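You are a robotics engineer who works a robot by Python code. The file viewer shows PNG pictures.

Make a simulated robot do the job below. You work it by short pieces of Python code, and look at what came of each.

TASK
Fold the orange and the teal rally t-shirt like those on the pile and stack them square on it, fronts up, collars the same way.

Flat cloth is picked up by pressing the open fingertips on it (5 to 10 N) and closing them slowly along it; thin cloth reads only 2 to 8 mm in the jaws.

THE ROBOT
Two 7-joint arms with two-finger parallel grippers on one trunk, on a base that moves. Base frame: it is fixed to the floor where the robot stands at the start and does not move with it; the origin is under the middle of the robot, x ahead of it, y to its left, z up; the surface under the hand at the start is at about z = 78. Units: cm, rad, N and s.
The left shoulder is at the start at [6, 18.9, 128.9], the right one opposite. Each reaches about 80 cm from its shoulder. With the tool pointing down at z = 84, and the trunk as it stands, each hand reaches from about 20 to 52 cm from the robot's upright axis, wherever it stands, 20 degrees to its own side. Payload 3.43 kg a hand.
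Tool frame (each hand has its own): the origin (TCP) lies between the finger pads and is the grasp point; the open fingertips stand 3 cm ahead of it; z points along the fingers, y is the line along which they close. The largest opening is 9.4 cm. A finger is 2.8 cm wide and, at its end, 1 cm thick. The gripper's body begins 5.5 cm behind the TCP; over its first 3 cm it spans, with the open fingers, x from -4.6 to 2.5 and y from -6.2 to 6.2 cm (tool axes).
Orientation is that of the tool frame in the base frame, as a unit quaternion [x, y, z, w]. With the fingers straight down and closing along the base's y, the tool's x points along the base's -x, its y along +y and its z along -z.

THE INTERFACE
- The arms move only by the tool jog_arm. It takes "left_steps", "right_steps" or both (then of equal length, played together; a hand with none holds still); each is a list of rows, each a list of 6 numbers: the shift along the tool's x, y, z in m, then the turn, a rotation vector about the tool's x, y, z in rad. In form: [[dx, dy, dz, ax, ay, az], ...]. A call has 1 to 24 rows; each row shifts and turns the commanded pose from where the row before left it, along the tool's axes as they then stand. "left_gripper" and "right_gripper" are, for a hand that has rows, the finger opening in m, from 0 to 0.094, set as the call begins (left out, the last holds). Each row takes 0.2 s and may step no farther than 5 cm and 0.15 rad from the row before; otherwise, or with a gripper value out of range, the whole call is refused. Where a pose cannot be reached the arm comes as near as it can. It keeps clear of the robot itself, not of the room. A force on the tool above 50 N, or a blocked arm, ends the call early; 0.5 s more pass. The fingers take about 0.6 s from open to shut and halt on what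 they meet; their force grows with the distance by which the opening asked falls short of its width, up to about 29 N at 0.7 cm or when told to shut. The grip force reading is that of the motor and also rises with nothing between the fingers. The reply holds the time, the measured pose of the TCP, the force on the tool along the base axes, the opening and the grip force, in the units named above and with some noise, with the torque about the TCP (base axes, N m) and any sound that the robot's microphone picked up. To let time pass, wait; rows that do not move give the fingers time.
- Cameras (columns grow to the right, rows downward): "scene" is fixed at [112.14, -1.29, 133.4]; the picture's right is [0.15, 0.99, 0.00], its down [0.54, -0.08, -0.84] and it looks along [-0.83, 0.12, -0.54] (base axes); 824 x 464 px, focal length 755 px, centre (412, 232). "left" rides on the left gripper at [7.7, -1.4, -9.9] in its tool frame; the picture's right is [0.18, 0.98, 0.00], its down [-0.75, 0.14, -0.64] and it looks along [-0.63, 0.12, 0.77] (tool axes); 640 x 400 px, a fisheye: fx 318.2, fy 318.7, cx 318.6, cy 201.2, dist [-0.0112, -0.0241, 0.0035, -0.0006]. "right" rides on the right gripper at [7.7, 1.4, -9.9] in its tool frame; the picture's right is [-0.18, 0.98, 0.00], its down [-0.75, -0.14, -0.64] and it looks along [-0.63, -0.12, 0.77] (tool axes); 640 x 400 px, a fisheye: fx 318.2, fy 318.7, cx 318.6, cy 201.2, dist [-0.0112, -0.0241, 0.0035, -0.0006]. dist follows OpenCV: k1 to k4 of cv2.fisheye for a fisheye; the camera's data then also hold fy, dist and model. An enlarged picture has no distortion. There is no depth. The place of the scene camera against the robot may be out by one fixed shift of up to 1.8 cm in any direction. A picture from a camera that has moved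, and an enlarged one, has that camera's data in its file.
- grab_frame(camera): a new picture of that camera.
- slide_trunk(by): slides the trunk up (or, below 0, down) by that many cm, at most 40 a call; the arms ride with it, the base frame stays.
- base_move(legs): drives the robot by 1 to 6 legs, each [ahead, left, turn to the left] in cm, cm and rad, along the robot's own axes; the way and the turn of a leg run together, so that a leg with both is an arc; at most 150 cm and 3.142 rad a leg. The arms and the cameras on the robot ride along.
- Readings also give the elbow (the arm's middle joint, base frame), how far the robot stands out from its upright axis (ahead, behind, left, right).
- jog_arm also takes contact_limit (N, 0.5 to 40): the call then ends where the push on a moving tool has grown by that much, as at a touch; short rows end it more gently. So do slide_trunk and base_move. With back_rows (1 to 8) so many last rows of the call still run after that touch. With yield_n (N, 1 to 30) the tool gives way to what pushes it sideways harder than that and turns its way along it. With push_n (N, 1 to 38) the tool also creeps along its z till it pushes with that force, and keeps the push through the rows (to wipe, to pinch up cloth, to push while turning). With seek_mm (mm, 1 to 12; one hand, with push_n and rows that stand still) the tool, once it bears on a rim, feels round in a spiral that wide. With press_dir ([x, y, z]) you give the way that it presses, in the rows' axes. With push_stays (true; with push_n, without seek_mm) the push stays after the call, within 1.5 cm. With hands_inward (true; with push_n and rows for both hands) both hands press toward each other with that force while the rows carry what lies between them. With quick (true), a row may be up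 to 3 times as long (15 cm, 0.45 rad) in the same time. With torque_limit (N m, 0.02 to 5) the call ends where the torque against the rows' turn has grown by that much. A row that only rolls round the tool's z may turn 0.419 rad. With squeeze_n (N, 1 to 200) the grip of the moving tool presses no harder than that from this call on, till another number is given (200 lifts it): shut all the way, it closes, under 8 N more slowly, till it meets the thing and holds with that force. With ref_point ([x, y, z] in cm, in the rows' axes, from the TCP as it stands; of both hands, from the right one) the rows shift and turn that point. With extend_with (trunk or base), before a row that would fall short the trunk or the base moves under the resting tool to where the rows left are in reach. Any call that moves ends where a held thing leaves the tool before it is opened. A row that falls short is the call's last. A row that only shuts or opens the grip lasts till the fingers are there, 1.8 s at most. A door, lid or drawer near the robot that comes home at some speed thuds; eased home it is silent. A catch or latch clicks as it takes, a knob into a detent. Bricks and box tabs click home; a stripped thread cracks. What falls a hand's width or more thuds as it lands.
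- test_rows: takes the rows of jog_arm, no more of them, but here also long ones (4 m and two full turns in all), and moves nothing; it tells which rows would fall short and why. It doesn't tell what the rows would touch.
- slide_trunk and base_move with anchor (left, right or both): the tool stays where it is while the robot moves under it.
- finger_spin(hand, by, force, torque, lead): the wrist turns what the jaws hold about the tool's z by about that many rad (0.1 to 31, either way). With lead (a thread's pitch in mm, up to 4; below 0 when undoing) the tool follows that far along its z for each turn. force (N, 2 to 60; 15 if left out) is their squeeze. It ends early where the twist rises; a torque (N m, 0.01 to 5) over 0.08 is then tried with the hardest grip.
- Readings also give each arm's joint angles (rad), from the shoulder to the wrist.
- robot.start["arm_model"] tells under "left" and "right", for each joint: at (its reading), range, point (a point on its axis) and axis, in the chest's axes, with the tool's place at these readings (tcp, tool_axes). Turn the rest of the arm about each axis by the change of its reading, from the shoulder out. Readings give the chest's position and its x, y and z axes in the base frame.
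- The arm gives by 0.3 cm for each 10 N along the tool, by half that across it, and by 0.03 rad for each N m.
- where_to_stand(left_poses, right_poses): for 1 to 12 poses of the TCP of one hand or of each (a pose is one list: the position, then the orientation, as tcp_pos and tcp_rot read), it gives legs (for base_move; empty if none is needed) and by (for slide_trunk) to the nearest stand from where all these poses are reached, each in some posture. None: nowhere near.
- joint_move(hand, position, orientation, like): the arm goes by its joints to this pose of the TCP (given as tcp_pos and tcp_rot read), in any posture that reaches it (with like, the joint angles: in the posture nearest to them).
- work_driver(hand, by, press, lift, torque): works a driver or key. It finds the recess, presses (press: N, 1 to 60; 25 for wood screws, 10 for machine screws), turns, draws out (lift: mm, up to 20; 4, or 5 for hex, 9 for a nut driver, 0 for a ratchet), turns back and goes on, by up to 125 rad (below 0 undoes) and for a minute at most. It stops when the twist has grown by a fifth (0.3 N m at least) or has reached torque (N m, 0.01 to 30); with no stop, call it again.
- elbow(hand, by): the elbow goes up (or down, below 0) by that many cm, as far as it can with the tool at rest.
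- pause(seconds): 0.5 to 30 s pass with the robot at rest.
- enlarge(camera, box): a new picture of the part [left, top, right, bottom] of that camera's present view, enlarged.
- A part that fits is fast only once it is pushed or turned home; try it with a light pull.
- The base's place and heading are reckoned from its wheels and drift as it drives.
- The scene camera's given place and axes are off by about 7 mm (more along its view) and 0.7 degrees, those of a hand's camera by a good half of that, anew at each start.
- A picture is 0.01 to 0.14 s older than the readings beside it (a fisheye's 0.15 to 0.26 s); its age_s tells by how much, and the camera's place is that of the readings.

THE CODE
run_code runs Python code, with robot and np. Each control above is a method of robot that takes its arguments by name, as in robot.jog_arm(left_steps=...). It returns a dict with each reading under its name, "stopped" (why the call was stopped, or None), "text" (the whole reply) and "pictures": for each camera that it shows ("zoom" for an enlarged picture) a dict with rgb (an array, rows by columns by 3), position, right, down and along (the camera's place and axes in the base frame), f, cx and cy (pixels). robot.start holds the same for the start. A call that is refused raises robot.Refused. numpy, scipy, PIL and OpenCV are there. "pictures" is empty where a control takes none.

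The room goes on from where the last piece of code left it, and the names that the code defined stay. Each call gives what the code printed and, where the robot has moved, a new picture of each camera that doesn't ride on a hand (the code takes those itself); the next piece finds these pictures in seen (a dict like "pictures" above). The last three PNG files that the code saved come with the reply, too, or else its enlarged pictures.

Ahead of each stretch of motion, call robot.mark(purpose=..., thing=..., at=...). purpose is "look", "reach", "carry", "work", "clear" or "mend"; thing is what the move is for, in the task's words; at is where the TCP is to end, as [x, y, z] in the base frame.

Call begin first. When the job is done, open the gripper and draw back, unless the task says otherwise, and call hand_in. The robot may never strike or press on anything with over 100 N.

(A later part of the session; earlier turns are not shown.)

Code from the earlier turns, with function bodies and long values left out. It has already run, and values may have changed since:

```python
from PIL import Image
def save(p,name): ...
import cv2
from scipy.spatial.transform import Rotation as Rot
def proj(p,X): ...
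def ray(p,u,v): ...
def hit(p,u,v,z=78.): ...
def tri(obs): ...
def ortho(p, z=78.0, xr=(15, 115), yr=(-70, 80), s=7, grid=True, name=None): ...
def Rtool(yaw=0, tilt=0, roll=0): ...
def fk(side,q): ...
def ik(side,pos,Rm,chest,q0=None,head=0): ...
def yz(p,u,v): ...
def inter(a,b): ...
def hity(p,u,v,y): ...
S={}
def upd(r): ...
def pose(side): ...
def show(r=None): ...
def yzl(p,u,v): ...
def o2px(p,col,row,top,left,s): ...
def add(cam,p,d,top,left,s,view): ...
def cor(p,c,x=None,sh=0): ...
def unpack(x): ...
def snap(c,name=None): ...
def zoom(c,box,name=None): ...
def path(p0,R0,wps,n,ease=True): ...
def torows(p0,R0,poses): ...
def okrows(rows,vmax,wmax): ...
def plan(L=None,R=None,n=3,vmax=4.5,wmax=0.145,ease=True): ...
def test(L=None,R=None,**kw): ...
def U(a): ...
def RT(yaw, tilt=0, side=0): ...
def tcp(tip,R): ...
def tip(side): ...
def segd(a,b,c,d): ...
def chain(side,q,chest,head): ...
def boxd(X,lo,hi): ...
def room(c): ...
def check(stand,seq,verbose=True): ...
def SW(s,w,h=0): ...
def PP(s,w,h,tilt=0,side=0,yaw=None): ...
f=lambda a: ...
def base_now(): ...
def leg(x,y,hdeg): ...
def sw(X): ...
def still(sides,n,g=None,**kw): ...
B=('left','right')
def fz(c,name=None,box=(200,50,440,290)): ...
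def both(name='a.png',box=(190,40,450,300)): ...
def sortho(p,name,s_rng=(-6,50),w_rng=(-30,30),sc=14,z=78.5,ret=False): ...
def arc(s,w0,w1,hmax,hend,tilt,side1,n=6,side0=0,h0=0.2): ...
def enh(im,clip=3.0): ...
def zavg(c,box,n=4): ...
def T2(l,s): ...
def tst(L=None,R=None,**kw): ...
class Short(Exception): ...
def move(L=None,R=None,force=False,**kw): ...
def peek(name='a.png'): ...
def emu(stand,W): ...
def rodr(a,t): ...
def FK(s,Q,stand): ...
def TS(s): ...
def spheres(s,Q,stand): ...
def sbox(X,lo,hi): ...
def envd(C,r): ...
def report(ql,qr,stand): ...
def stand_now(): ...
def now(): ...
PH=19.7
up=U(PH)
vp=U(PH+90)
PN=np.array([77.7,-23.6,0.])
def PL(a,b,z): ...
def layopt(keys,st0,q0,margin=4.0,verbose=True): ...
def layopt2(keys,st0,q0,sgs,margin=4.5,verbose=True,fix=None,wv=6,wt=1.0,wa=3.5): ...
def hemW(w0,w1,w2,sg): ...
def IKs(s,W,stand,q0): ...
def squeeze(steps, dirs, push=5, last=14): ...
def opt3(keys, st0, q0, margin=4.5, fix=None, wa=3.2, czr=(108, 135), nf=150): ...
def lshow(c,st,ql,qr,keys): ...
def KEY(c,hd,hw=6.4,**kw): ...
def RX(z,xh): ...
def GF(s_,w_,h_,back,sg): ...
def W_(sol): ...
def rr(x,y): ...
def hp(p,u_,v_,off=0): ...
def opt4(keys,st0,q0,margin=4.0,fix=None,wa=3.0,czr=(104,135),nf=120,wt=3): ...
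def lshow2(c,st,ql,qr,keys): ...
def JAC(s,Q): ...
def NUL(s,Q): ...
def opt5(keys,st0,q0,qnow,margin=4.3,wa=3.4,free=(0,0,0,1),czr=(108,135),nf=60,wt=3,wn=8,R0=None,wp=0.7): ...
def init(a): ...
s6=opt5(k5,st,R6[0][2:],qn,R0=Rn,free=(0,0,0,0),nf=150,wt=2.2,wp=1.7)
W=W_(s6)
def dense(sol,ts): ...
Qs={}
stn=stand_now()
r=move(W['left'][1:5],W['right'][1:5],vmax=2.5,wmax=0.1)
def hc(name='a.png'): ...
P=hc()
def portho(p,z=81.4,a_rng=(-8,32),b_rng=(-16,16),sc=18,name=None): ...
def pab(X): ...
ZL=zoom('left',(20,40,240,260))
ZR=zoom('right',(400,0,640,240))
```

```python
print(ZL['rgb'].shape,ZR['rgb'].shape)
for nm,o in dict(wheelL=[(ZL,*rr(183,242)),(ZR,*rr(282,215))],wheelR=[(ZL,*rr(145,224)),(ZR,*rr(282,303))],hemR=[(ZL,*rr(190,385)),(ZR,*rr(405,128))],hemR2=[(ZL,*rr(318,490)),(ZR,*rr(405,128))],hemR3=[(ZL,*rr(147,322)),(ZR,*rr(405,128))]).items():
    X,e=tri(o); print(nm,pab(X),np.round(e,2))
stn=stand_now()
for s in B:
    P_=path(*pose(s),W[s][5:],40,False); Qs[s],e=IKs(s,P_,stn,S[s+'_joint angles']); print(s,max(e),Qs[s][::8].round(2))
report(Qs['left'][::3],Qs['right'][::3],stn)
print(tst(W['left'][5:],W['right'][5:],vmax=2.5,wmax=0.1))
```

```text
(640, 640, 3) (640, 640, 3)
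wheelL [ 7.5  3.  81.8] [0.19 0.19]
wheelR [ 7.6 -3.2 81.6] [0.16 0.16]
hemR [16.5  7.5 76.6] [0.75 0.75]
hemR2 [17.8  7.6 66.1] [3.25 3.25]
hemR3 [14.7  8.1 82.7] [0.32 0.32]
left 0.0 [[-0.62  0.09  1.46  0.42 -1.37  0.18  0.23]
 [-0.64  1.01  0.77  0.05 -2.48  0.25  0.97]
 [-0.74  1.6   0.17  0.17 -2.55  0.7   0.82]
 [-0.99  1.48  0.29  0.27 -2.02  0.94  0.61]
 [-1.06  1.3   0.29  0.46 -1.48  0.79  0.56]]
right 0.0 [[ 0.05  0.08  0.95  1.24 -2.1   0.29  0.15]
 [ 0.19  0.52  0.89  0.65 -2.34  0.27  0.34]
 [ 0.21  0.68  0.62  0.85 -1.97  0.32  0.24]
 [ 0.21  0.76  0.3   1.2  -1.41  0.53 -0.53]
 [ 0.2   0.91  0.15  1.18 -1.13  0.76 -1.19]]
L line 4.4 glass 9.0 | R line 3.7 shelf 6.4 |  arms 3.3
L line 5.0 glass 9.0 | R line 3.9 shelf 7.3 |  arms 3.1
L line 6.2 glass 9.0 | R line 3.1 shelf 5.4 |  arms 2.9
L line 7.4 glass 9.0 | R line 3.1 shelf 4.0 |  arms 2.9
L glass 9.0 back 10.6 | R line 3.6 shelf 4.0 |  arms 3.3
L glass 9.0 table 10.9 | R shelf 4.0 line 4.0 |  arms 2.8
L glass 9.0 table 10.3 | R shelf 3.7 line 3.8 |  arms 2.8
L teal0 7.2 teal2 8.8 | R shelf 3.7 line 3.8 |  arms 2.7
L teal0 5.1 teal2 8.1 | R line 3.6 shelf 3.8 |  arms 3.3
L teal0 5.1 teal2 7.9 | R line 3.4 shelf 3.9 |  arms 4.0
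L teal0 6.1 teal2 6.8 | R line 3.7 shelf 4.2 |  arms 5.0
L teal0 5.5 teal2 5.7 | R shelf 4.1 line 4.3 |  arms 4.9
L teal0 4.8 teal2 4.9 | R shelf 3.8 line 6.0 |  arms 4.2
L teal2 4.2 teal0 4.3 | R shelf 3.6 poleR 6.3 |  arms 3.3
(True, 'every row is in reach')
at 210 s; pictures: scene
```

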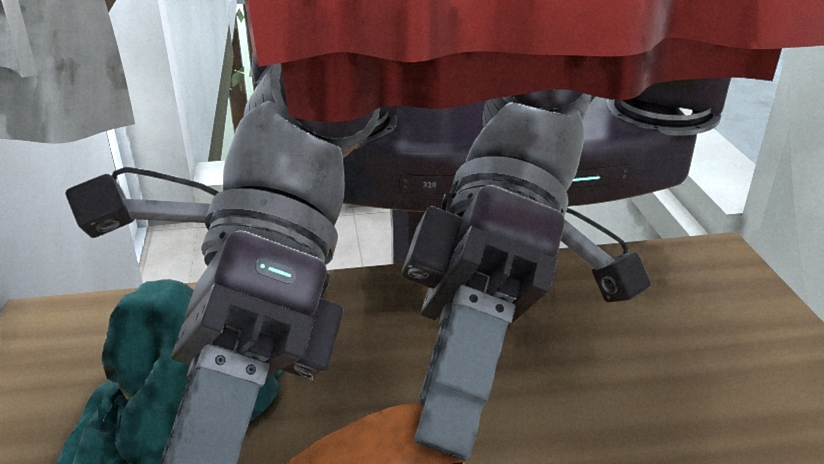

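```python
qn={s:np.array(S[s+'_joint angles']) for s in B}; Rn={s:pose(s)[1].as_matrix() for s in B}
hw=6.1
k7=[dict(L=tip('left'),R=tip('right'),V=U(105)),KEY(PL(20,10,104.3),17,hw,wpos=1),KEY(PL(22.5,4.5,104.5),19,hw,wpos=1),KEY(PL(24,0,104.2),PH,hw),KEY(PL(24,0,101),PH,hw),KEY(PL(20.5,0,99.8),PH,hw),KEY(PL(17,0,98.5),PH,hw),KEY(PL(13,0,96.3),PH,hw),KEY(PL(9,0,93.5),PH,hw,hang=0.3),KEY(PL(5,0,89.5),PH,6.3,hang=0),KEY(PL(2,0,85),PH,6.4,hang=0)]
idx=np.linspace(0,39,11).astype(int)
s7=opt5(k7,stn,(Qs['left'][idx],Qs['right'][idx]),qn,R0=Rn,free=(0,0,0,0),czr=(100,135),nf=150,wt=2.2,wp=1.5); lshow2(*s7,k7)
W=W_(s7)
print(tst(W['left'][1:],W['right'][1:],vmax=2.5,wmax=0.1))
```

```text
cost 86.2 stand [ 28.1  22.4  -4.  107.6]
L line 4.3 glass 9.0 | R line 4.0 shelf 5.9 |  arms 3.3
L line 6.1 glass 9.0 | R line 3.8 shelf 6.1 |  arms 3.0
L line 6.1 glass 9.0 | R line 3.7 shelf 4.7 |  arms 2.9
L line 6.7 glass 9.0 | R shelf 3.4 line 4.0 |  arms 2.6
L glass 9.0 line 10.5 | R shelf 3.7 line 4.1 |  arms 2.7
L glass 9.0 table 10.9 | R shelf 3.5 line 3.7 |  arms 2.5
L glass 9.0 table 10.9 | R shelf 3.6 line 3.8 |  arms 2.3
L teal0 8.4 glass 9.0 | R shelf 3.7 line 3.8 |  arms 2.4
L teal0 6.8 teal2 8.8 | R line 3.9 shelf 4.1 |  arms 2.7
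L teal0 5.8 teal2 6.0 | R shelf 4.1 line 5.7 |  arms 3.2
L teal2 4.2 teal0 4.3 | R shelf 4.0 poleR 6.3 |  arms 3.2
l e0.0 twist -35 pitch 54 y.v -0.02 [-0.6  0.1  1.3  0.7 -1.4  0.2  0.4] elb [ 48.  30. 124.]
l e0.7 twist -35 pitch 76 y.v -0.11 [-0.7  0.5  1.2  0.3 -2.   0.5  0.6] elb [ 51.  25. 117.]
l e0.9 twist -48 pitch 72 y.v -0.21 [-0.6  0.8  0.8  0.3 -2.2  0.2  0.6] elb [ 55.  23. 115.]
l e0.1 twist -52 pitch 79 y.v -0.22 [-0.6  1.2  0.4  0.3 -2.4  0.2  0.6] elb [ 58.  21. 111.]
l e0.1 twist -47 pitch 86 y.v 0.03 [-0.7  1.4  0.2  0.3 -2.3  0.4  0.9] elb [ 58.  19. 108.]
l e0.1 twist -42 pitch 103 y.v 0.08 [-0.8  1.5  0.2  0.3 -2.5  0.7  0.9] elb [ 56.  18. 104.]
l e0.1 twist -38 pitch 101 y.v 0.02 [-0.9  1.5  0.2  0.3 -2.3  0.8  0.7] elb [ 54.  16. 104.]
l e0.1 twist -35 pitch 89 y.v 0.01 [-0.9  1.4  0.3  0.4 -2.   0.9  0.7] elb [ 52.  14. 106.]
l e0.1 twist -33 pitch 78 y.v 0.00 [-1.   1.3  0.3  0.5 -1.8  0.8  0.6] elb [ 50.  13. 108.]
l e0.0 twist -32 pitch 59 y.v 0.00 [-1.   1.3  0.2  0.6 -1.4  0.7  0.6] elb [ 49.  13. 110.]
l e0.0 twist -35 pitch 38 y.v 0.00 [-1.   1.2  0.2  0.7 -1.1  0.5  0.5] elb [ 50.  13. 112.]
r e0.1 twist -31 pitch 55 y.v -0.16 [ 0.  -0.   1.   1.2 -2.2  0.3  0.3] elb [ 48.   1. 129.]
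r e0.7 twist -33 pitch 62 y.v -0.06 [ 0.1  0.1  1.2  0.8 -2.4  0.2  0.6] elb [ 50.  -1. 124.]
r e0.9 twist -39 pitch 67 y.v -0.02 [ 0.2  0.4  1.1  0.5 -2.5  0.2  0.6] elb [ 54.  -2. 120.]
r e0.0 twist -43 pitch 70 y.v -0.03 [ 0.2  0.6  0.9  0.4 -2.4  0.2  0.6] elb [ 57.  -4. 118.]
r e0.0 twist -43 pitch 61 y.v 0.01 [ 0.2  0.7  0.7  0.7 -2.2  0.2  0.4] elb [ 58.  -4. 119.]
r e0.1 twist -46 pitch 53 y.v 0.02 [ 0.2  0.7  0.6  0.9 -2.1  0.3  0.2] elb [ 58.  -4. 122.]
r e0.1 twist -48 pitch 43 y.v 0.10 [ 0.2  0.7  0.5  1.1 -1.9  0.4  0. ] elb [ 57.  -4. 124.]
r e0.0 twist -49 pitch 27 y.v 0.23 [ 0.2  0.7  0.4  1.2 -1.6  0.5 -0.3] elb [ 57.  -4. 125.]
r e0.0 twist -48 pitch 4 y.v 0.21 [ 0.2  0.9  0.2  1.2 -1.2  0.7 -0.9] elb [ 59.  -4. 124.]
r e0.0 twist -45 pitch -13 y.v 0.10 [ 0.2  1.   0.1  1.2 -1.1  0.9 -1.4] elb [ 61.  -5. 121.]
r e0.0 twist -44 pitch -18 y.v 0.03 [ 0.2  1.1  0.1  1.2 -1.2  0.9 -1.4] elb [ 61.  -6. 118.]
(True, 'every row is in reach')
at 210 s; pictures: scene
```

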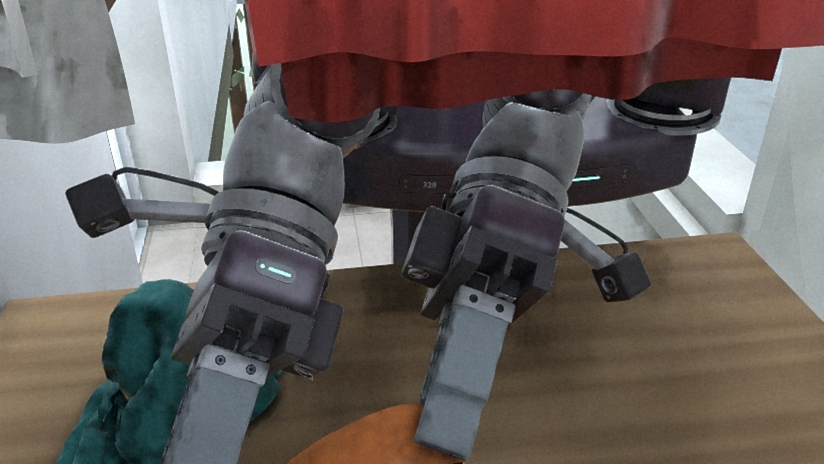

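```python
r=move(W['left'][1:4],W['right'][1:4],vmax=2.2,wmax=0.09)
now(); print(pab(tip('left')),pab(tip('right')))
P=hc()
```

```text
left [ 95.81  -8.08 104.79] z [ 0.84 -0.53 -0.11] y [-0.02 -0.23  0.97] F [1.6, -0.8, 0.0] gap 0.73 g 20.1 elb [58.12, 20.8, 111.59] q [-0.65  1.16  0.4   0.28 -2.36  0.22  0.61]
right [ 99.72 -20.02 105.  ] z [ 0.87 -0.42 -0.24] y [-0.33 -0.16 -0.93] F [-2.1, 3.6, -0.3] gap 0.68 g 22.1 elb [56.49, -3.8, 118.33] q [ 0.22  0.6   0.96  0.42 -2.39  0.23  0.58]
base [27.62, 22.3, -0.066] chest [28.17, 22.37, 107.99] t 213.8
err {'left': (array([0.04, 0.  , 0.28]), 0.011), 'right': (array([-0.  , -0.06,  0.09]), 0.012)}
L line 5.8 glass 9.1 | R shelf 3.3 line 3.4 |  arms 2.4
[ 24.1   6.2 104.5] [ 24.   -6.1 104.3]
at 215 s; pictures: scene, a.png
```

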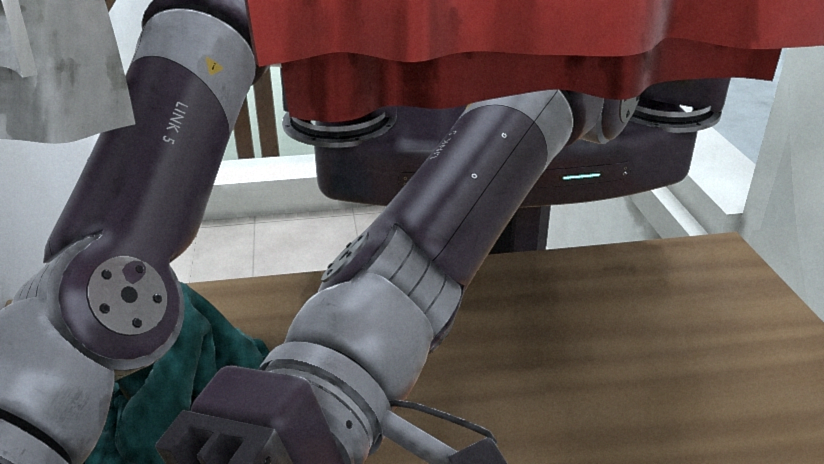

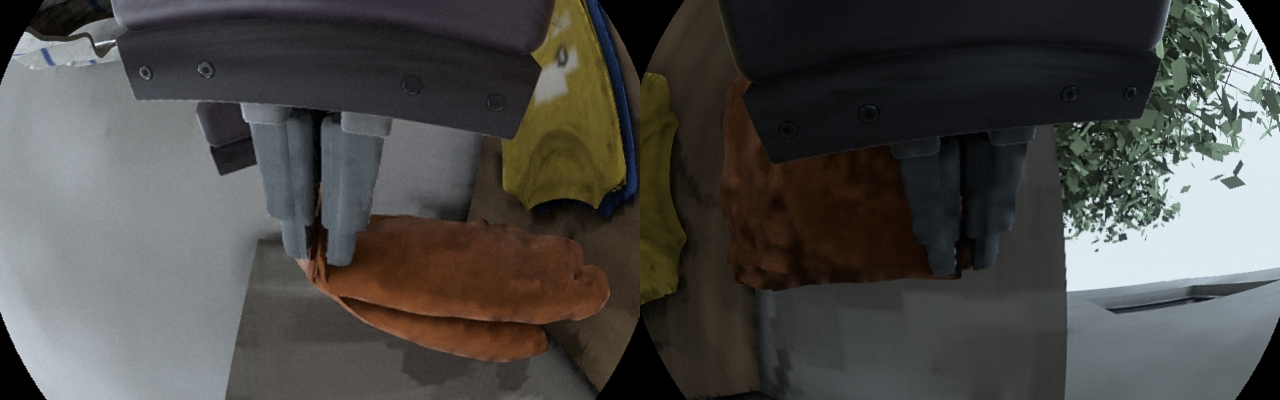

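```python
def rf(x,y): return (639-x,399-y)
def hb(p,px,b):
    d=ray(p,*px); o=np.array(p['position']); return pab(o+d*((PN+b*vp-o)@vp)/(d@vp))
def hz(p,px,z): return pab(hit(p,*px,z))
for nm,o in dict(hemL=[(P['left'],*rf(607,295)),(P['right'],*rf(97,82))],hemR=[(P['left'],*rf(480,222)),(P['right'],*rf(100,280))],hemR2=[(P['left'],*rf(510,226)),(P['right'],*rf(100,280))]).items():
    X,e=tri(o); print(nm,pab(X),np.round(e,2))
for b in (5,6.5,8): print(b,'hemL',hb(P['left'],rf(607,295),b),'colL',hb(P['left'],rf(548,348),b))
for z in (84,85,86): print(z,'hemR',hz(P['right'],rf(97,275),z),hz(P['right'],rf(83,190),z),hz(P['right'],rf(97,82),z))
print('yellow tips',hz(P['right'],rf(45,240),81.6),hz(P['right'],rf(38,125),81.6),hz(P['left'],rf(528,208),81.6),hz(P['left'],rf(595,207),81.6))
ZL=zoom('left',(0,10,330,230)); ZR=zoom('right',(340,80,640,340))
Image.fromarray(np.hstack([enh(ZL['rgb'][::-1,::-1]) if False else ZL['rgb'][::-1,::-1],(255*(ZR['rgb'][::-1,::-1]/255.)**0.6).astype(np.uint8)])).save('a.png')
```

```text
hemL [28.2  8.4 83.2] [0.45 0.45]
hemR [24.1 -8.8 85.6] [0.41 0.41]
hemR2 [25.2 -9.1 81.9] [1.58 1.58]
5 hemL [30.   5.  77.6] colL [33.1  5.  86.1]
6.5 hemL [29.3  6.5 80.2] colL [32.2  6.5 88. ]
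8 hemL [28.6  8.  82.9] colL [31.2  8.  89.8]
84 hemR [25.3 -8.9 84. ] [25.3 -1.6 84. ] [27.1  8.2 84. ]
85 hemR [24.7 -8.7 85. ] [24.6 -1.7 85. ] [26.4  7.7 85. ]
86 hemR [24.  -8.4 86. ] [24.  -1.7 86. ] [25.7  7.3 86. ]
yellow tips [21.6 -5.3 81.6] [21.7  4.4 81.6] [22.1 -4.6 81.6] [22.   4.8 81.6]
at 215 s; pictures: a.png
```

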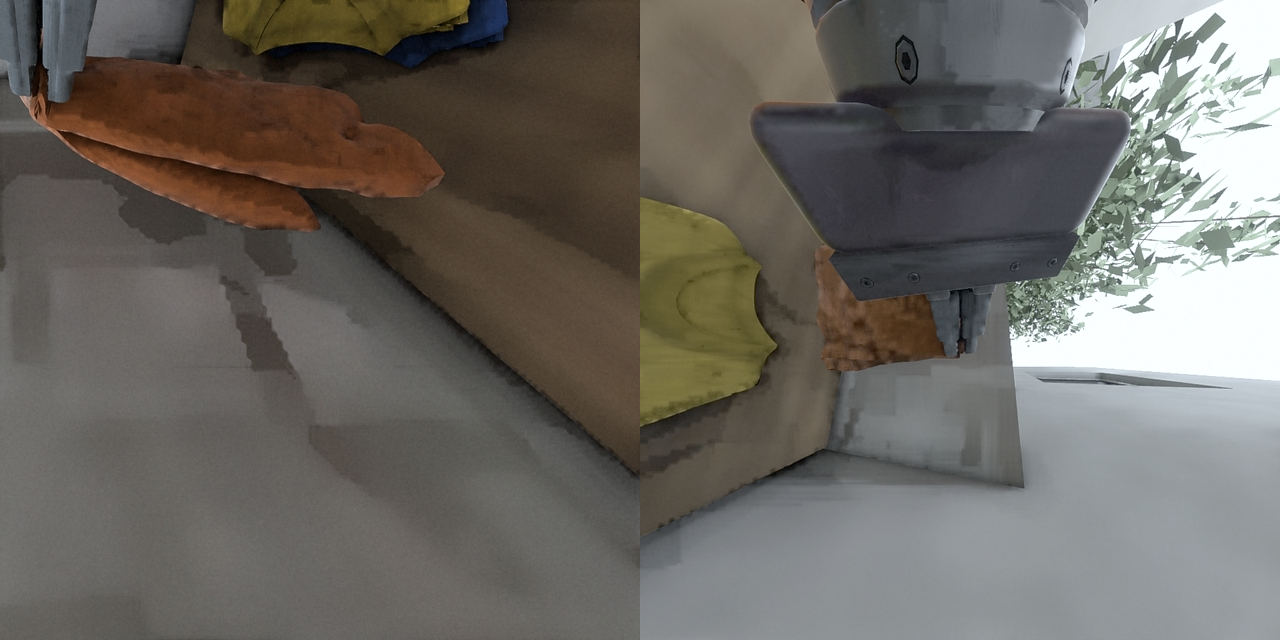

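```python
sh={5:[0,0,1.6],6:[0,0,0.9],7:[0,0,0.5],8:[0,0,0.2]}
WW={s:[(W[s][i][0]+np.array(sh.get(i,[0,0,0])),W[s][i][1]) for i in range(11)] for s in B}
def roll(Wd,n=30,step=3):
    stn=stand_now(); Q={}
    for s in B:
        P_=path(*pose(s),Wd[s],n,False) if Wd.get(s) else [pose(s)]*n
        Q[s],e=IKs(s,P_,stn,S[s+'_joint angles']); print(s,'ikerr',max(e),Q[s][-1].round(2))
    report(Q['left'][step-1::step],Q['right'][step-1::step],stn); return Q
Q=roll({s:WW[s][5:] for s in B})
print(tst(WW['left'][5:],WW['right'][5:],vmax=1.5,wmax=0.08))
```

```text
left ikerr 0.0 [-1.    1.2   0.33  0.6  -1.09  0.47  0.5 ]
right ikerr 0.0 [ 0.23  1.06  0.15  1.18 -1.16  0.85 -1.44]
L glass 9.1 line 9.1 | R line 2.7 shelf 3.5 |  arms 2.1
L glass 9.1 table 11.3 | R line 2.6 shelf 3.6 |  arms 2.3
L glass 9.1 table 11.3 | R line 3.4 shelf 3.6 |  arms 1.8
L glass 9.1 teal0 9.9 | R line 3.5 shelf 3.7 |  arms 1.7
L teal0 7.8 glass 9.1 | R line 3.4 shelf 3.8 |  arms 2.0
L teal0 6.9 teal2 8.3 | R line 3.7 shelf 4.1 |  arms 3.5
L teal0 6.7 teal2 6.9 | R line 3.9 shelf 4.0 |  arms 4.4
L teal0 5.6 teal2 5.7 | R shelf 4.1 line 4.6 |  arms 4.8
L teal2 4.9 teal0 4.9 | R shelf 3.9 line 6.2 |  arms 4.3
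L teal2 4.2 teal0 4.3 | R shelf 4.0 poleR 6.3 |  arms 3.2
(True, 'every row is in reach')
at 215 s; pictures: scene
```

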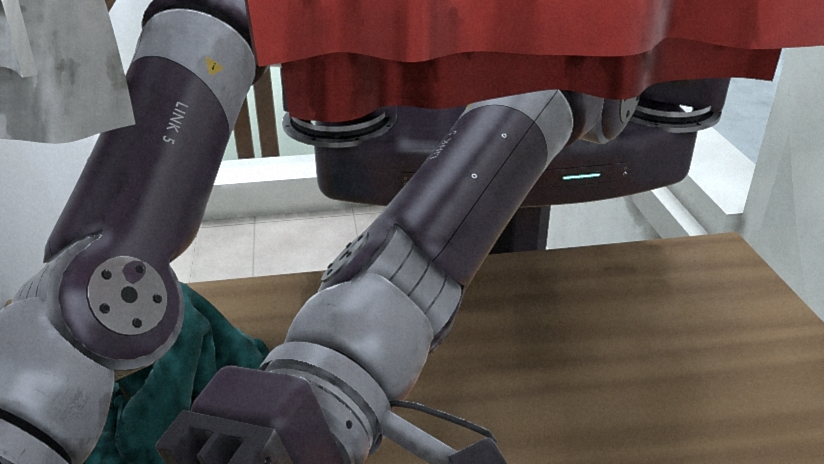

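```python
r=move(WW['left'][5:8],WW['right'][5:8],vmax=1.5,wmax=0.08)
now(); print(pab(tip('left')),pab(tip('right')))
P=hc()
```

```text
left [ 84.9  -12.57  96.64] z [ 0.96 -0.26 -0.01] y [0.02 0.02 1.  ] F [0.6, -0.3, 0.2] gap 0.73 g 20.3 elb [51.41, 14.9, 106.69] q [-0.95  1.35  0.36  0.33 -2.02  0.85  0.66]
right [ 90.49 -23.02  98.57] z [ 0.53 -0.61 -0.58] y [-0.74 -0.01 -0.67] F [-1.5, 2.5, -0.1] gap 0.68 g 21.6 elb [56.69, -3.7, 124.79] q [ 0.21  0.61  0.56  1.06 -1.47  0.46 -0.36]
base [27.62, 22.3, -0.066] chest [28.14, 22.33, 108.4] t 219.0
err {'left': (array([-0.07,  0.06, -0.09]), 0.007), 'right': (array([0.1 , 0.05, 0.  ]), 0.011)}
L teal0 9.0 glass 9.1 | R line 3.1 shelf 3.6 |  arms 2.5
[13.   6.2 96.6] [13.1 -6.  96.8]
at 219 s; pictures: scene, a.png
```

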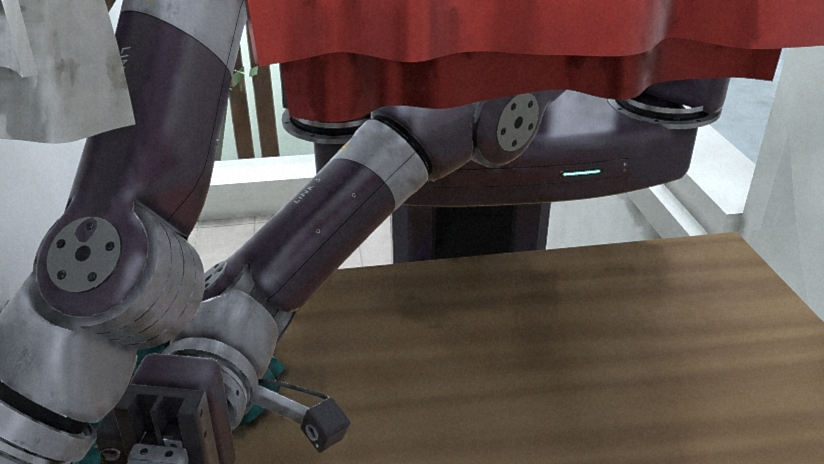

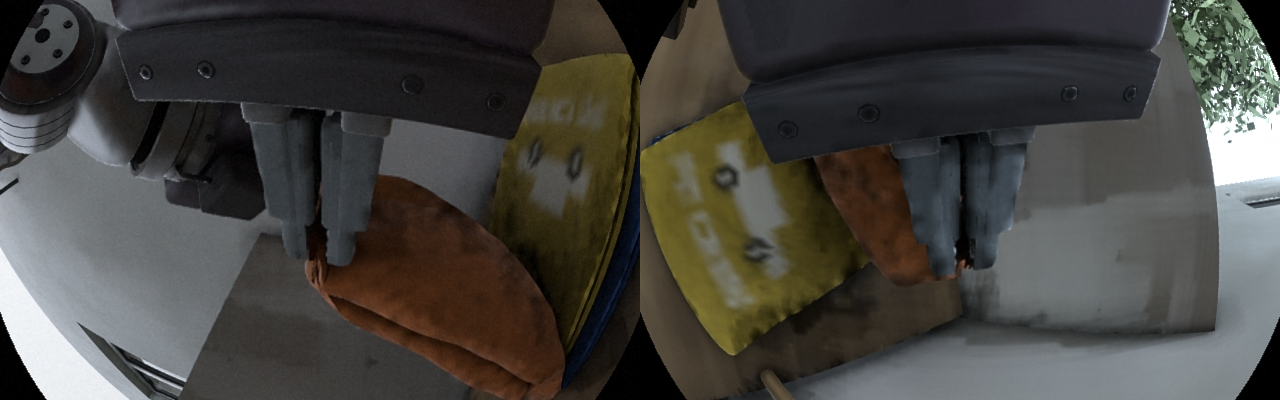

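```python
Q=roll({s:WW[s][8:] for s in B},18)
r=move(WW['left'][8:10],WW['right'][8:10],vmax=1.5,wmax=0.08)
now(); print(pab(tip('left')),pab(tip('right')))
P=hc()
```

```text
left ikerr 0.0 [-1.    1.22  0.28  0.65 -1.12  0.47  0.54]
right ikerr 0.0 [ 0.23  1.01  0.28  1.08 -1.15  0.86 -1.46]
L teal0 7.1 glass 9.1 | R line 3.3 shelf 3.8 |  arms 3.2
L teal0 7.0 teal2 7.8 | R line 3.5 shelf 4.0 |  arms 4.1
L teal0 6.4 teal2 6.6 | R line 4.0 shelf 4.0 |  arms 4.5
L teal0 5.5 teal2 5.6 | R shelf 4.1 line 4.5 |  arms 4.9
L teal2 4.8 teal0 4.8 | R shelf 4.0 line 6.1 |  arms 4.6
L teal2 4.2 teal0 4.3 | R shelf 4.1 poleR 6.3 |  arms 3.2
left [ 77.75 -15.2   90.85] z [ 0.86 -0.25 -0.44] y [0.49 0.18 0.86] F [0.3, -0.5, 0.0] gap 0.7 g 19.5 elb [48.8, 13.0, 110.32] q [-1.05  1.26  0.3   0.51 -1.44  0.74  0.58]
right [ 84.25 -25.69  91.71] z [ 0.08 -0.72 -0.69] y [-0.96 -0.23  0.13] F [-0.7, 2.0, 0.2] gap 0.65 g 20.8 elb [60.31, -4.49, 121.2] q [ 0.2   0.93  0.25  1.09 -1.09  0.86 -1.38]
base [27.62, 22.3, -0.066] chest [28.15, 22.32, 108.4] t 222.6
err {'left': (array([0.06, 0.  , 0.04]), 0.006), 'right': (array([-0.03, -0.04,  0.13]), 0.004)}
L teal0 6.0 teal2 6.4 | R shelf 4.0 line 5.2 |  arms 3.2
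[ 5.1  6.3 89.5] [ 5.  -6.3 89.6]
at 223 s; pictures: scene, a.png
```

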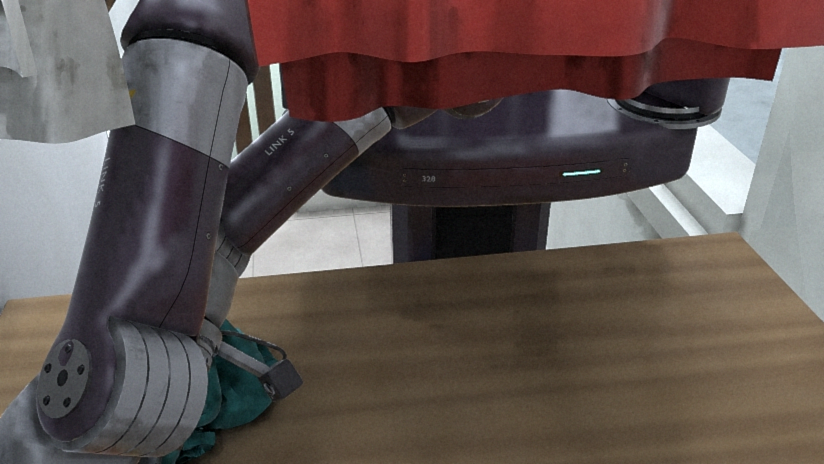

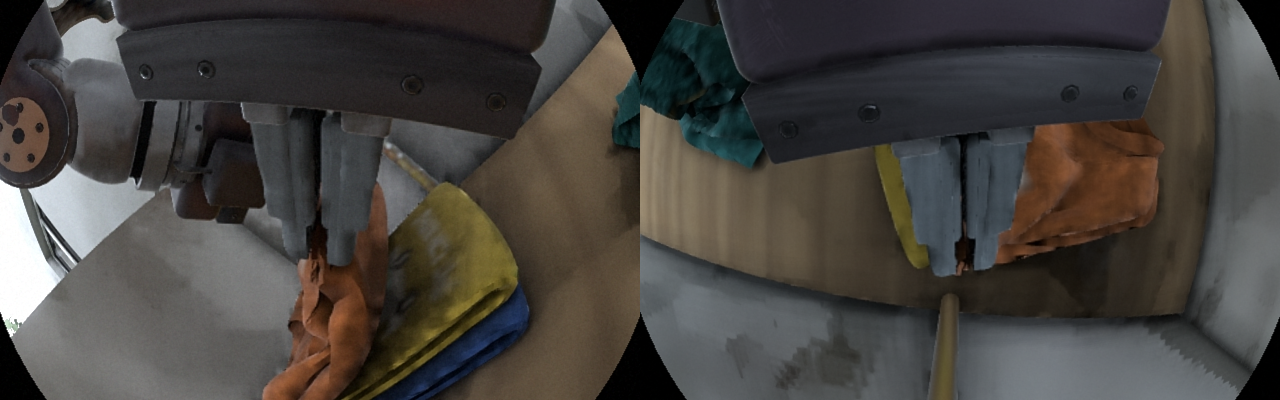

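```python
def gam(im,g=0.7): return (255*(im/255.)**g).astype(np.uint8)
def zr(c,box): # box in the rotated picture
    return zoom(c,(640-box[2],400-box[3],640-box[0],400-box[1]))
ZL=zr('left',(220,180,440,400)); ZR=zr('right',(310,80,550,320))
Image.fromarray(np.hstack([gam(ZL['rgb'][::-1,::-1]),gam(ZR['rgb'][::-1,::-1])])).save('a.png')
Image.fromarray(gam(portho(P['right'],83.5))).save('b.png')
```

```text
at 224 s; pictures: a.png, b.png
```

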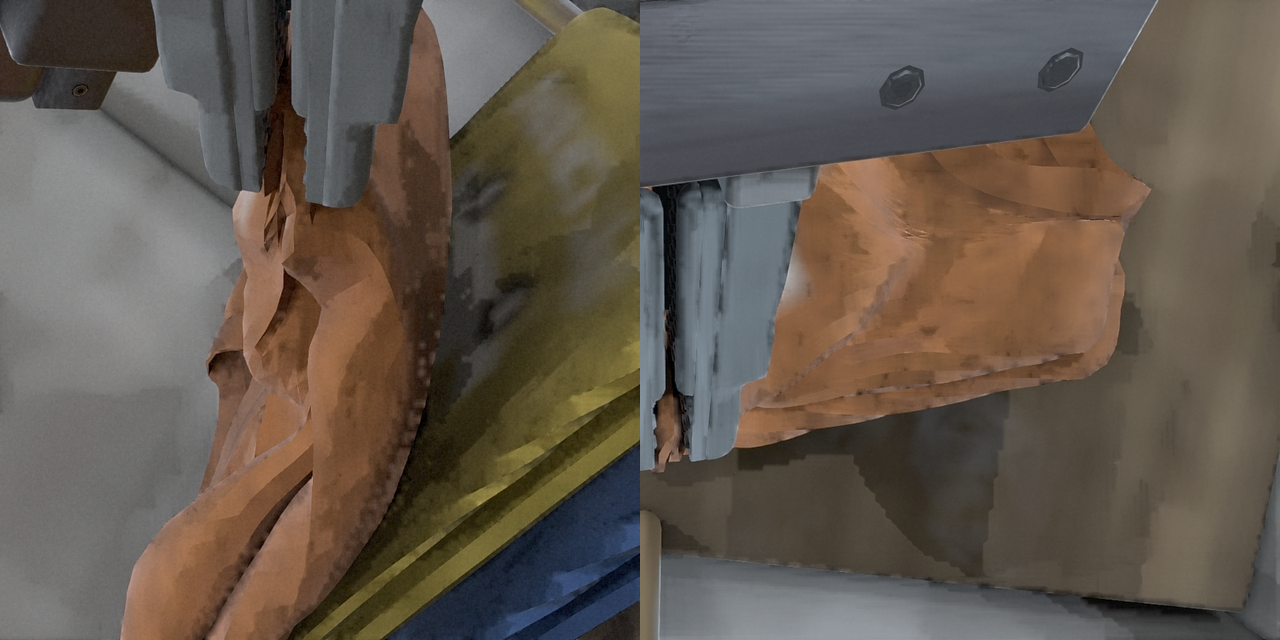

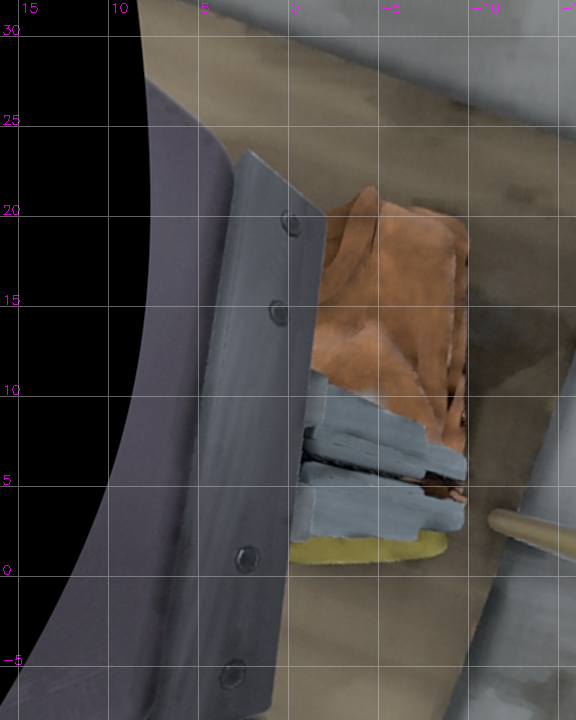

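```python
d=1.3*up+0.6*vp+[0,0,-0.2]
F={s:(W[s][10][0]+d,W[s][10][1]) for s in B}
Q=roll({s:[F[s]] for s in B},6)
r=move([F['left']],[F['right']],vmax=1.2,wmax=0.08)
print(pab(tip('left')),pab(tip('right')))
P=hc()
```

```text
left ikerr 0.0 [-0.98  1.19  0.31  0.66 -1.15  0.44  0.56]
right ikerr 0.0 [ 0.2   1.05  0.25  1.05 -1.12  0.88 -1.47]
L teal2 5.4 teal0 5.6 | R shelf 4.3 poleR 7.2 |  arms 3.2
L teal2 5.0 teal0 5.4 | R shelf 4.7 poleR 7.2 |  arms 3.2
left [ 76.35 -14.76  86.74] z [ 0.67 -0.37 -0.65] y [0.74 0.28 0.61] F [0.6, -1.8, 0.0] gap 0.68 g 25.2 elb [50.4, 14.32, 112.71] q [-0.98  1.17  0.33  0.66 -1.15  0.45  0.56]
right [ 82.7  -25.67  86.81] z [ 0.01 -0.73 -0.69] y [-0.91 -0.29  0.29] F [-0.9, 2.9, 1.4] gap 0.65 g 21.3 elb [61.4, -4.7, 118.0] q [ 0.2   1.03  0.26  1.06 -1.12  0.89 -1.48]
base [27.62, 22.3, -0.066] chest [28.15, 22.33, 108.4] t 226.1
err {'left': (array([-0.1 , -0.01,  0.  ]), 0.006), 'right': (array([-0.03,  0.07, -0.05]), 0.006)}
[ 3.2  7.1 84.8] [ 3.3 -5.7 84.8]
at 227 s; pictures: scene, a.png
```

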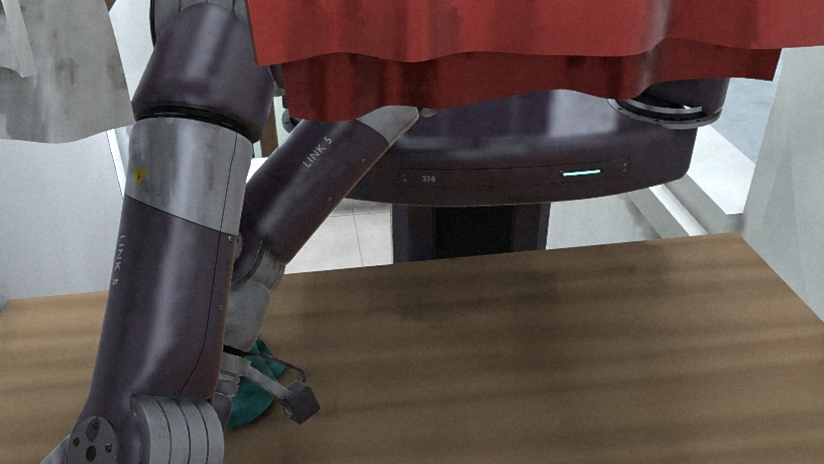

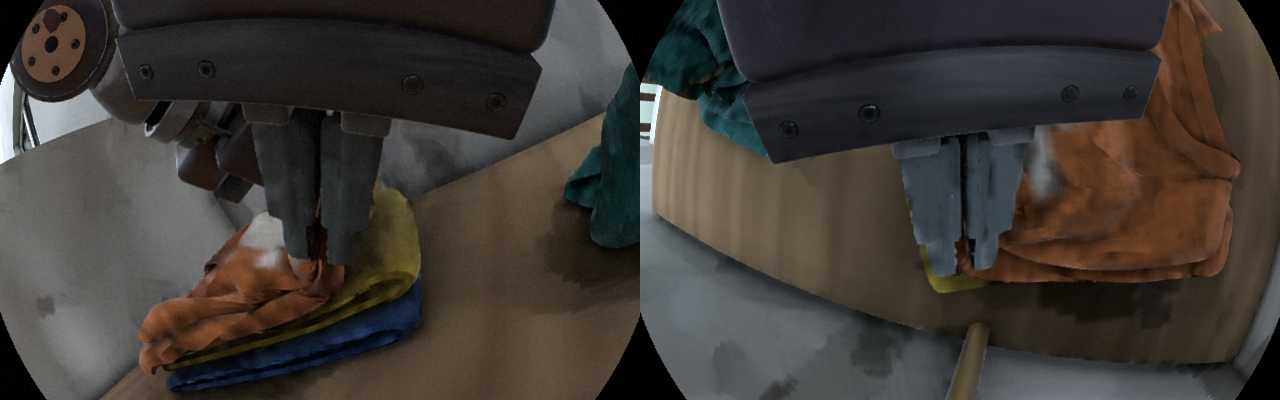

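```python
ZL=zr('left',(120,150,440,400)); ZR=zr('right',(270,10,630,320))
Image.fromarray(np.hstack([gam(ZL['rgb'][::-1,::-1]),gam(ZR['rgb'][::-1,::-1])])).save('a.png')
Image.fromarray(np.hstack([gam(portho(P['left'],83.0)),gam(portho(P['right'],83.5))])).save('b.png')
```

```text
at 231 s; pictures: a.png, b.png
```

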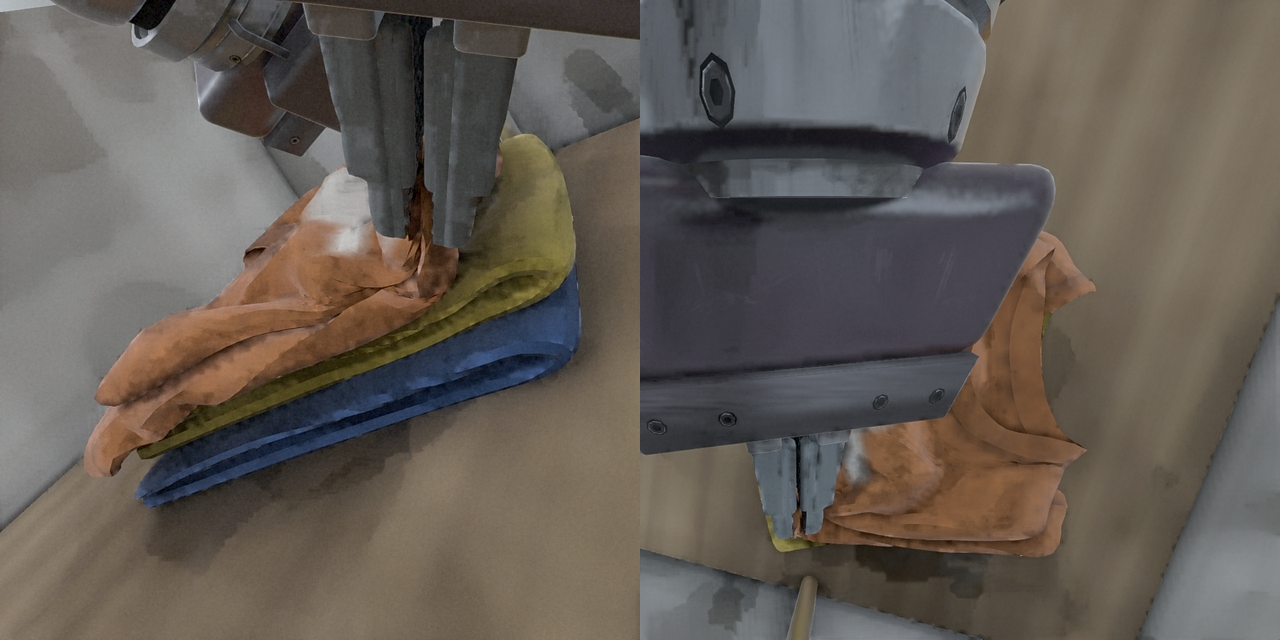

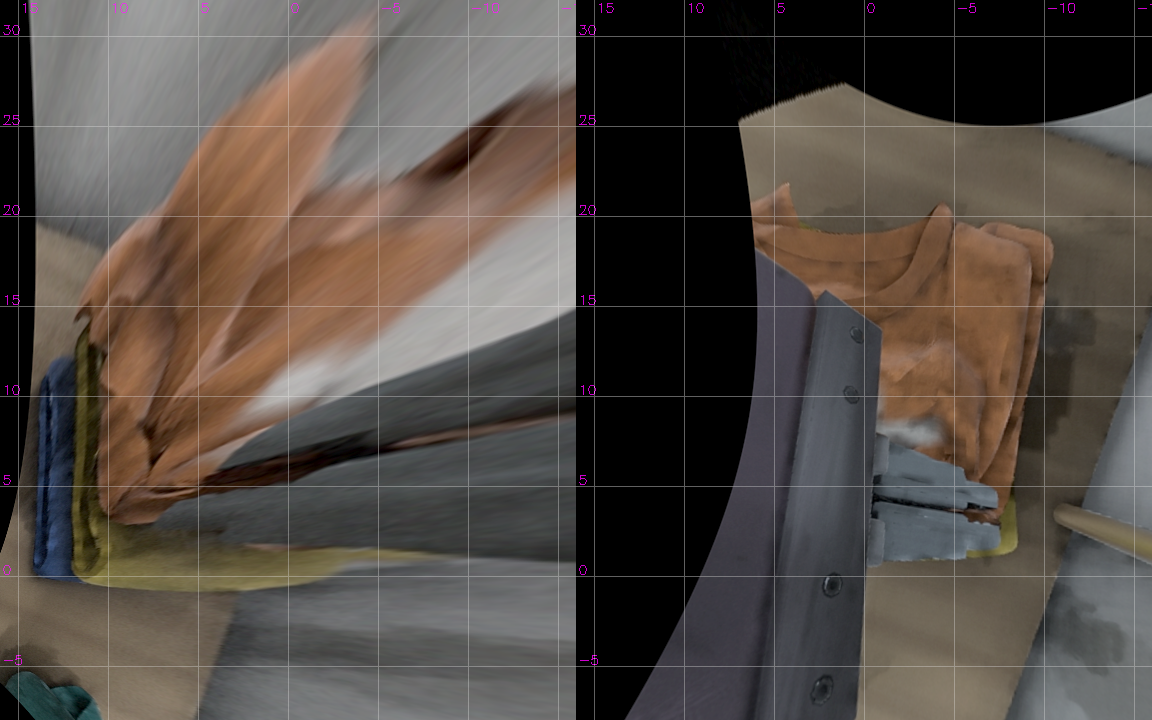

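```python
Wd={}
for s in B:
    p,R=pose(s); z=R.apply([0,0,1.])
    Wd[s]=[(p-3.5*z,R),(p-6*z+np.array([-3.5,3.5,3.5]),R)]
Q=roll(Wd,9); print(tst(Wd['left'],Wd['right']))
```

```text
left ikerr 0.0 [-1.06  0.52  0.82  0.96 -1.42  0.46  0.91]
right ikerr 0.0 [ 0.06  0.92 -0.11  1.63 -1.11  0.94 -1.32]
L teal0 5.3 teal2 6.8 | R shelf 6.3 line 6.9 |  arms 2.5
L teal0 6.5 glass 9.1 | R line 5.3 shelf 8.0 |  arms 1.5
L teal0 8.6 glass 9.1 | R line 4.8 shelf 9.4 |  arms 0.2
(True, 'every row is in reach')
at 236 s; pictures: scene
```

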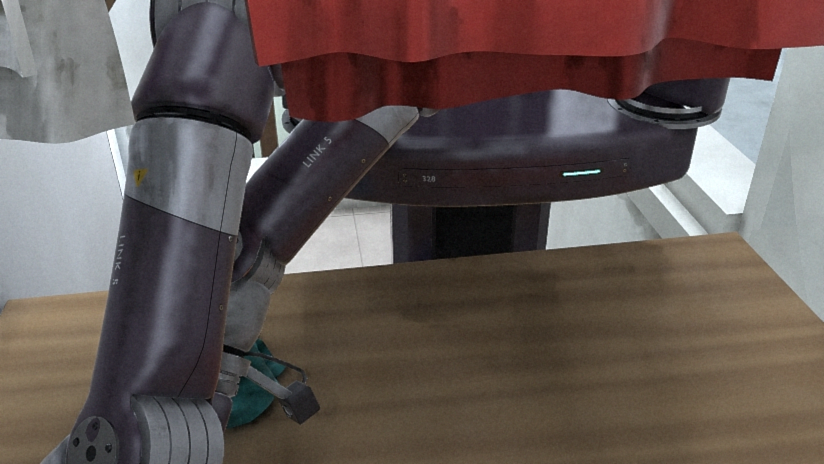

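```python
for s,d in(('left',[-3.5,9,4.5]),('right',[-3.5,3.5,3.5])):
    p,R=pose(s); z=R.apply([0,0,1.]); R2=R if s=='left' else Rot.from_rotvec(-vp*np.radians(15))*R
    Wd[s]=[(p-3.5*z,R),(p-6*z+np.array(d),R2)]
Q=roll(Wd,9); print(tst(Wd['left'],Wd['right']))
robot.mark(purpose='clear',thing='folded orange t-shirt on the pile',at=[float(a) for a in Wd['right'][-1][0]])
still(B,3,g=2.8)
r=move(Wd['left'],Wd['right'],vmax=2.0,wmax=0.08)
now()
P=hc()
```

```text
left ikerr 0.0 [-1.    0.25  1.04  1.06 -1.57  0.42  1.04]
right ikerr 0.0 [ 0.1   0.55  0.45  1.46 -1.22  0.73 -1.08]
L teal0 5.7 teal2 7.7 | R shelf 6.2 line 6.9 |  arms 2.2
L teal0 8.5 glass 9.1 | R line 6.0 shelf 7.2 |  arms 3.3
L glass 9.1 table 11.7 | R line 6.3 shelf 7.9 |  arms 4.9
(True, 'every row is in reach')
left [68.83 -3.52 95.14] z [ 0.67 -0.37 -0.64] y [0.74 0.28 0.61] F [-0.7, 1.0, 0.2] gap 2.78 g 0.1 elb [44.68, 23.31, 125.4] q [-1.01  0.25  1.03  1.07 -1.56  0.43  1.03]
right [ 79.09 -17.77  94.41] z [ 0.19 -0.67 -0.72] y [-0.95 -0.31  0.04] F [-0.1, 0.2, 0.1] gap 2.76 g 0.0 elb [55.52, -0.61, 128.41] q [ 0.1   0.54  0.44  1.47 -1.22  0.73 -1.09]
base [27.62, 22.3, -0.066] chest [28.09, 22.4, 108.4] t 244.7
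err {'left': (array([-0.03,  0.02,  0.01]), 0.006), 'right': (array([-0.04,  0.03, -0.01]), 0.008)}
L glass 9.1 table 11.7 | R line 5.9 shelf 7.4 |  arms 4.9
at 245 s; pictures: scene, a.png
```

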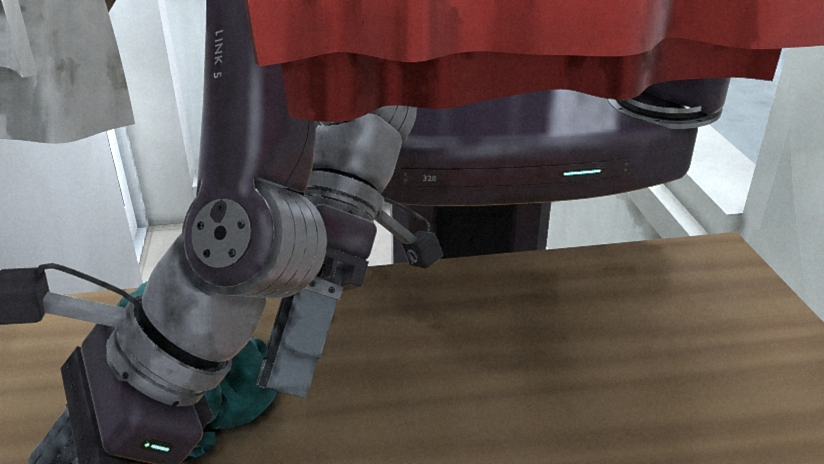

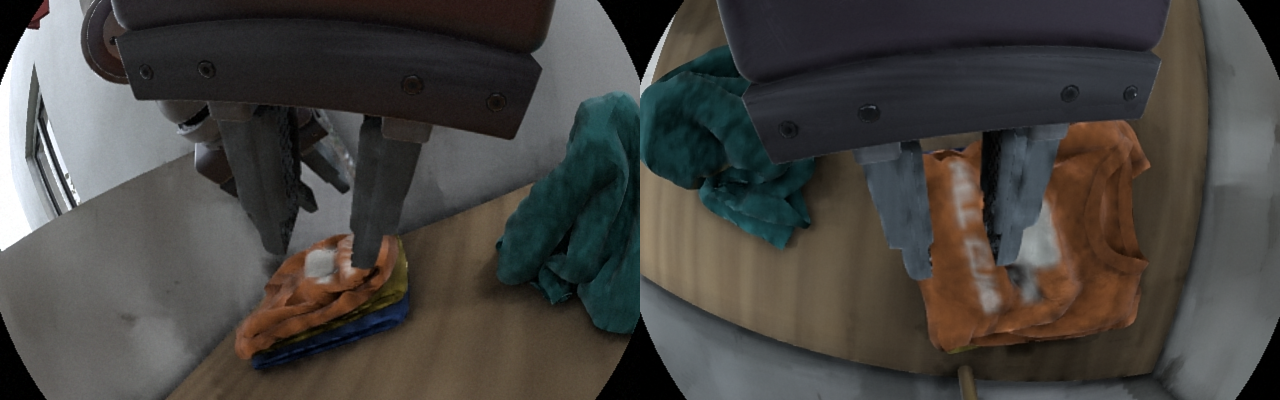

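```python
ZL=zr('left',(215,195,435,400)); ZR=zr('right',(255,95,535,375))
Image.fromarray(np.hstack([gam(ZL['rgb'][::-1,::-1]),gam(ZR['rgb'][::-1,::-1])])).save('a.png')
Image.fromarray(np.hstack([gam(portho(ZR,83.5)),gam(portho(ZR,85))])).save('b.png')
```

```text
at 245 s; pictures: a.png, b.png
```

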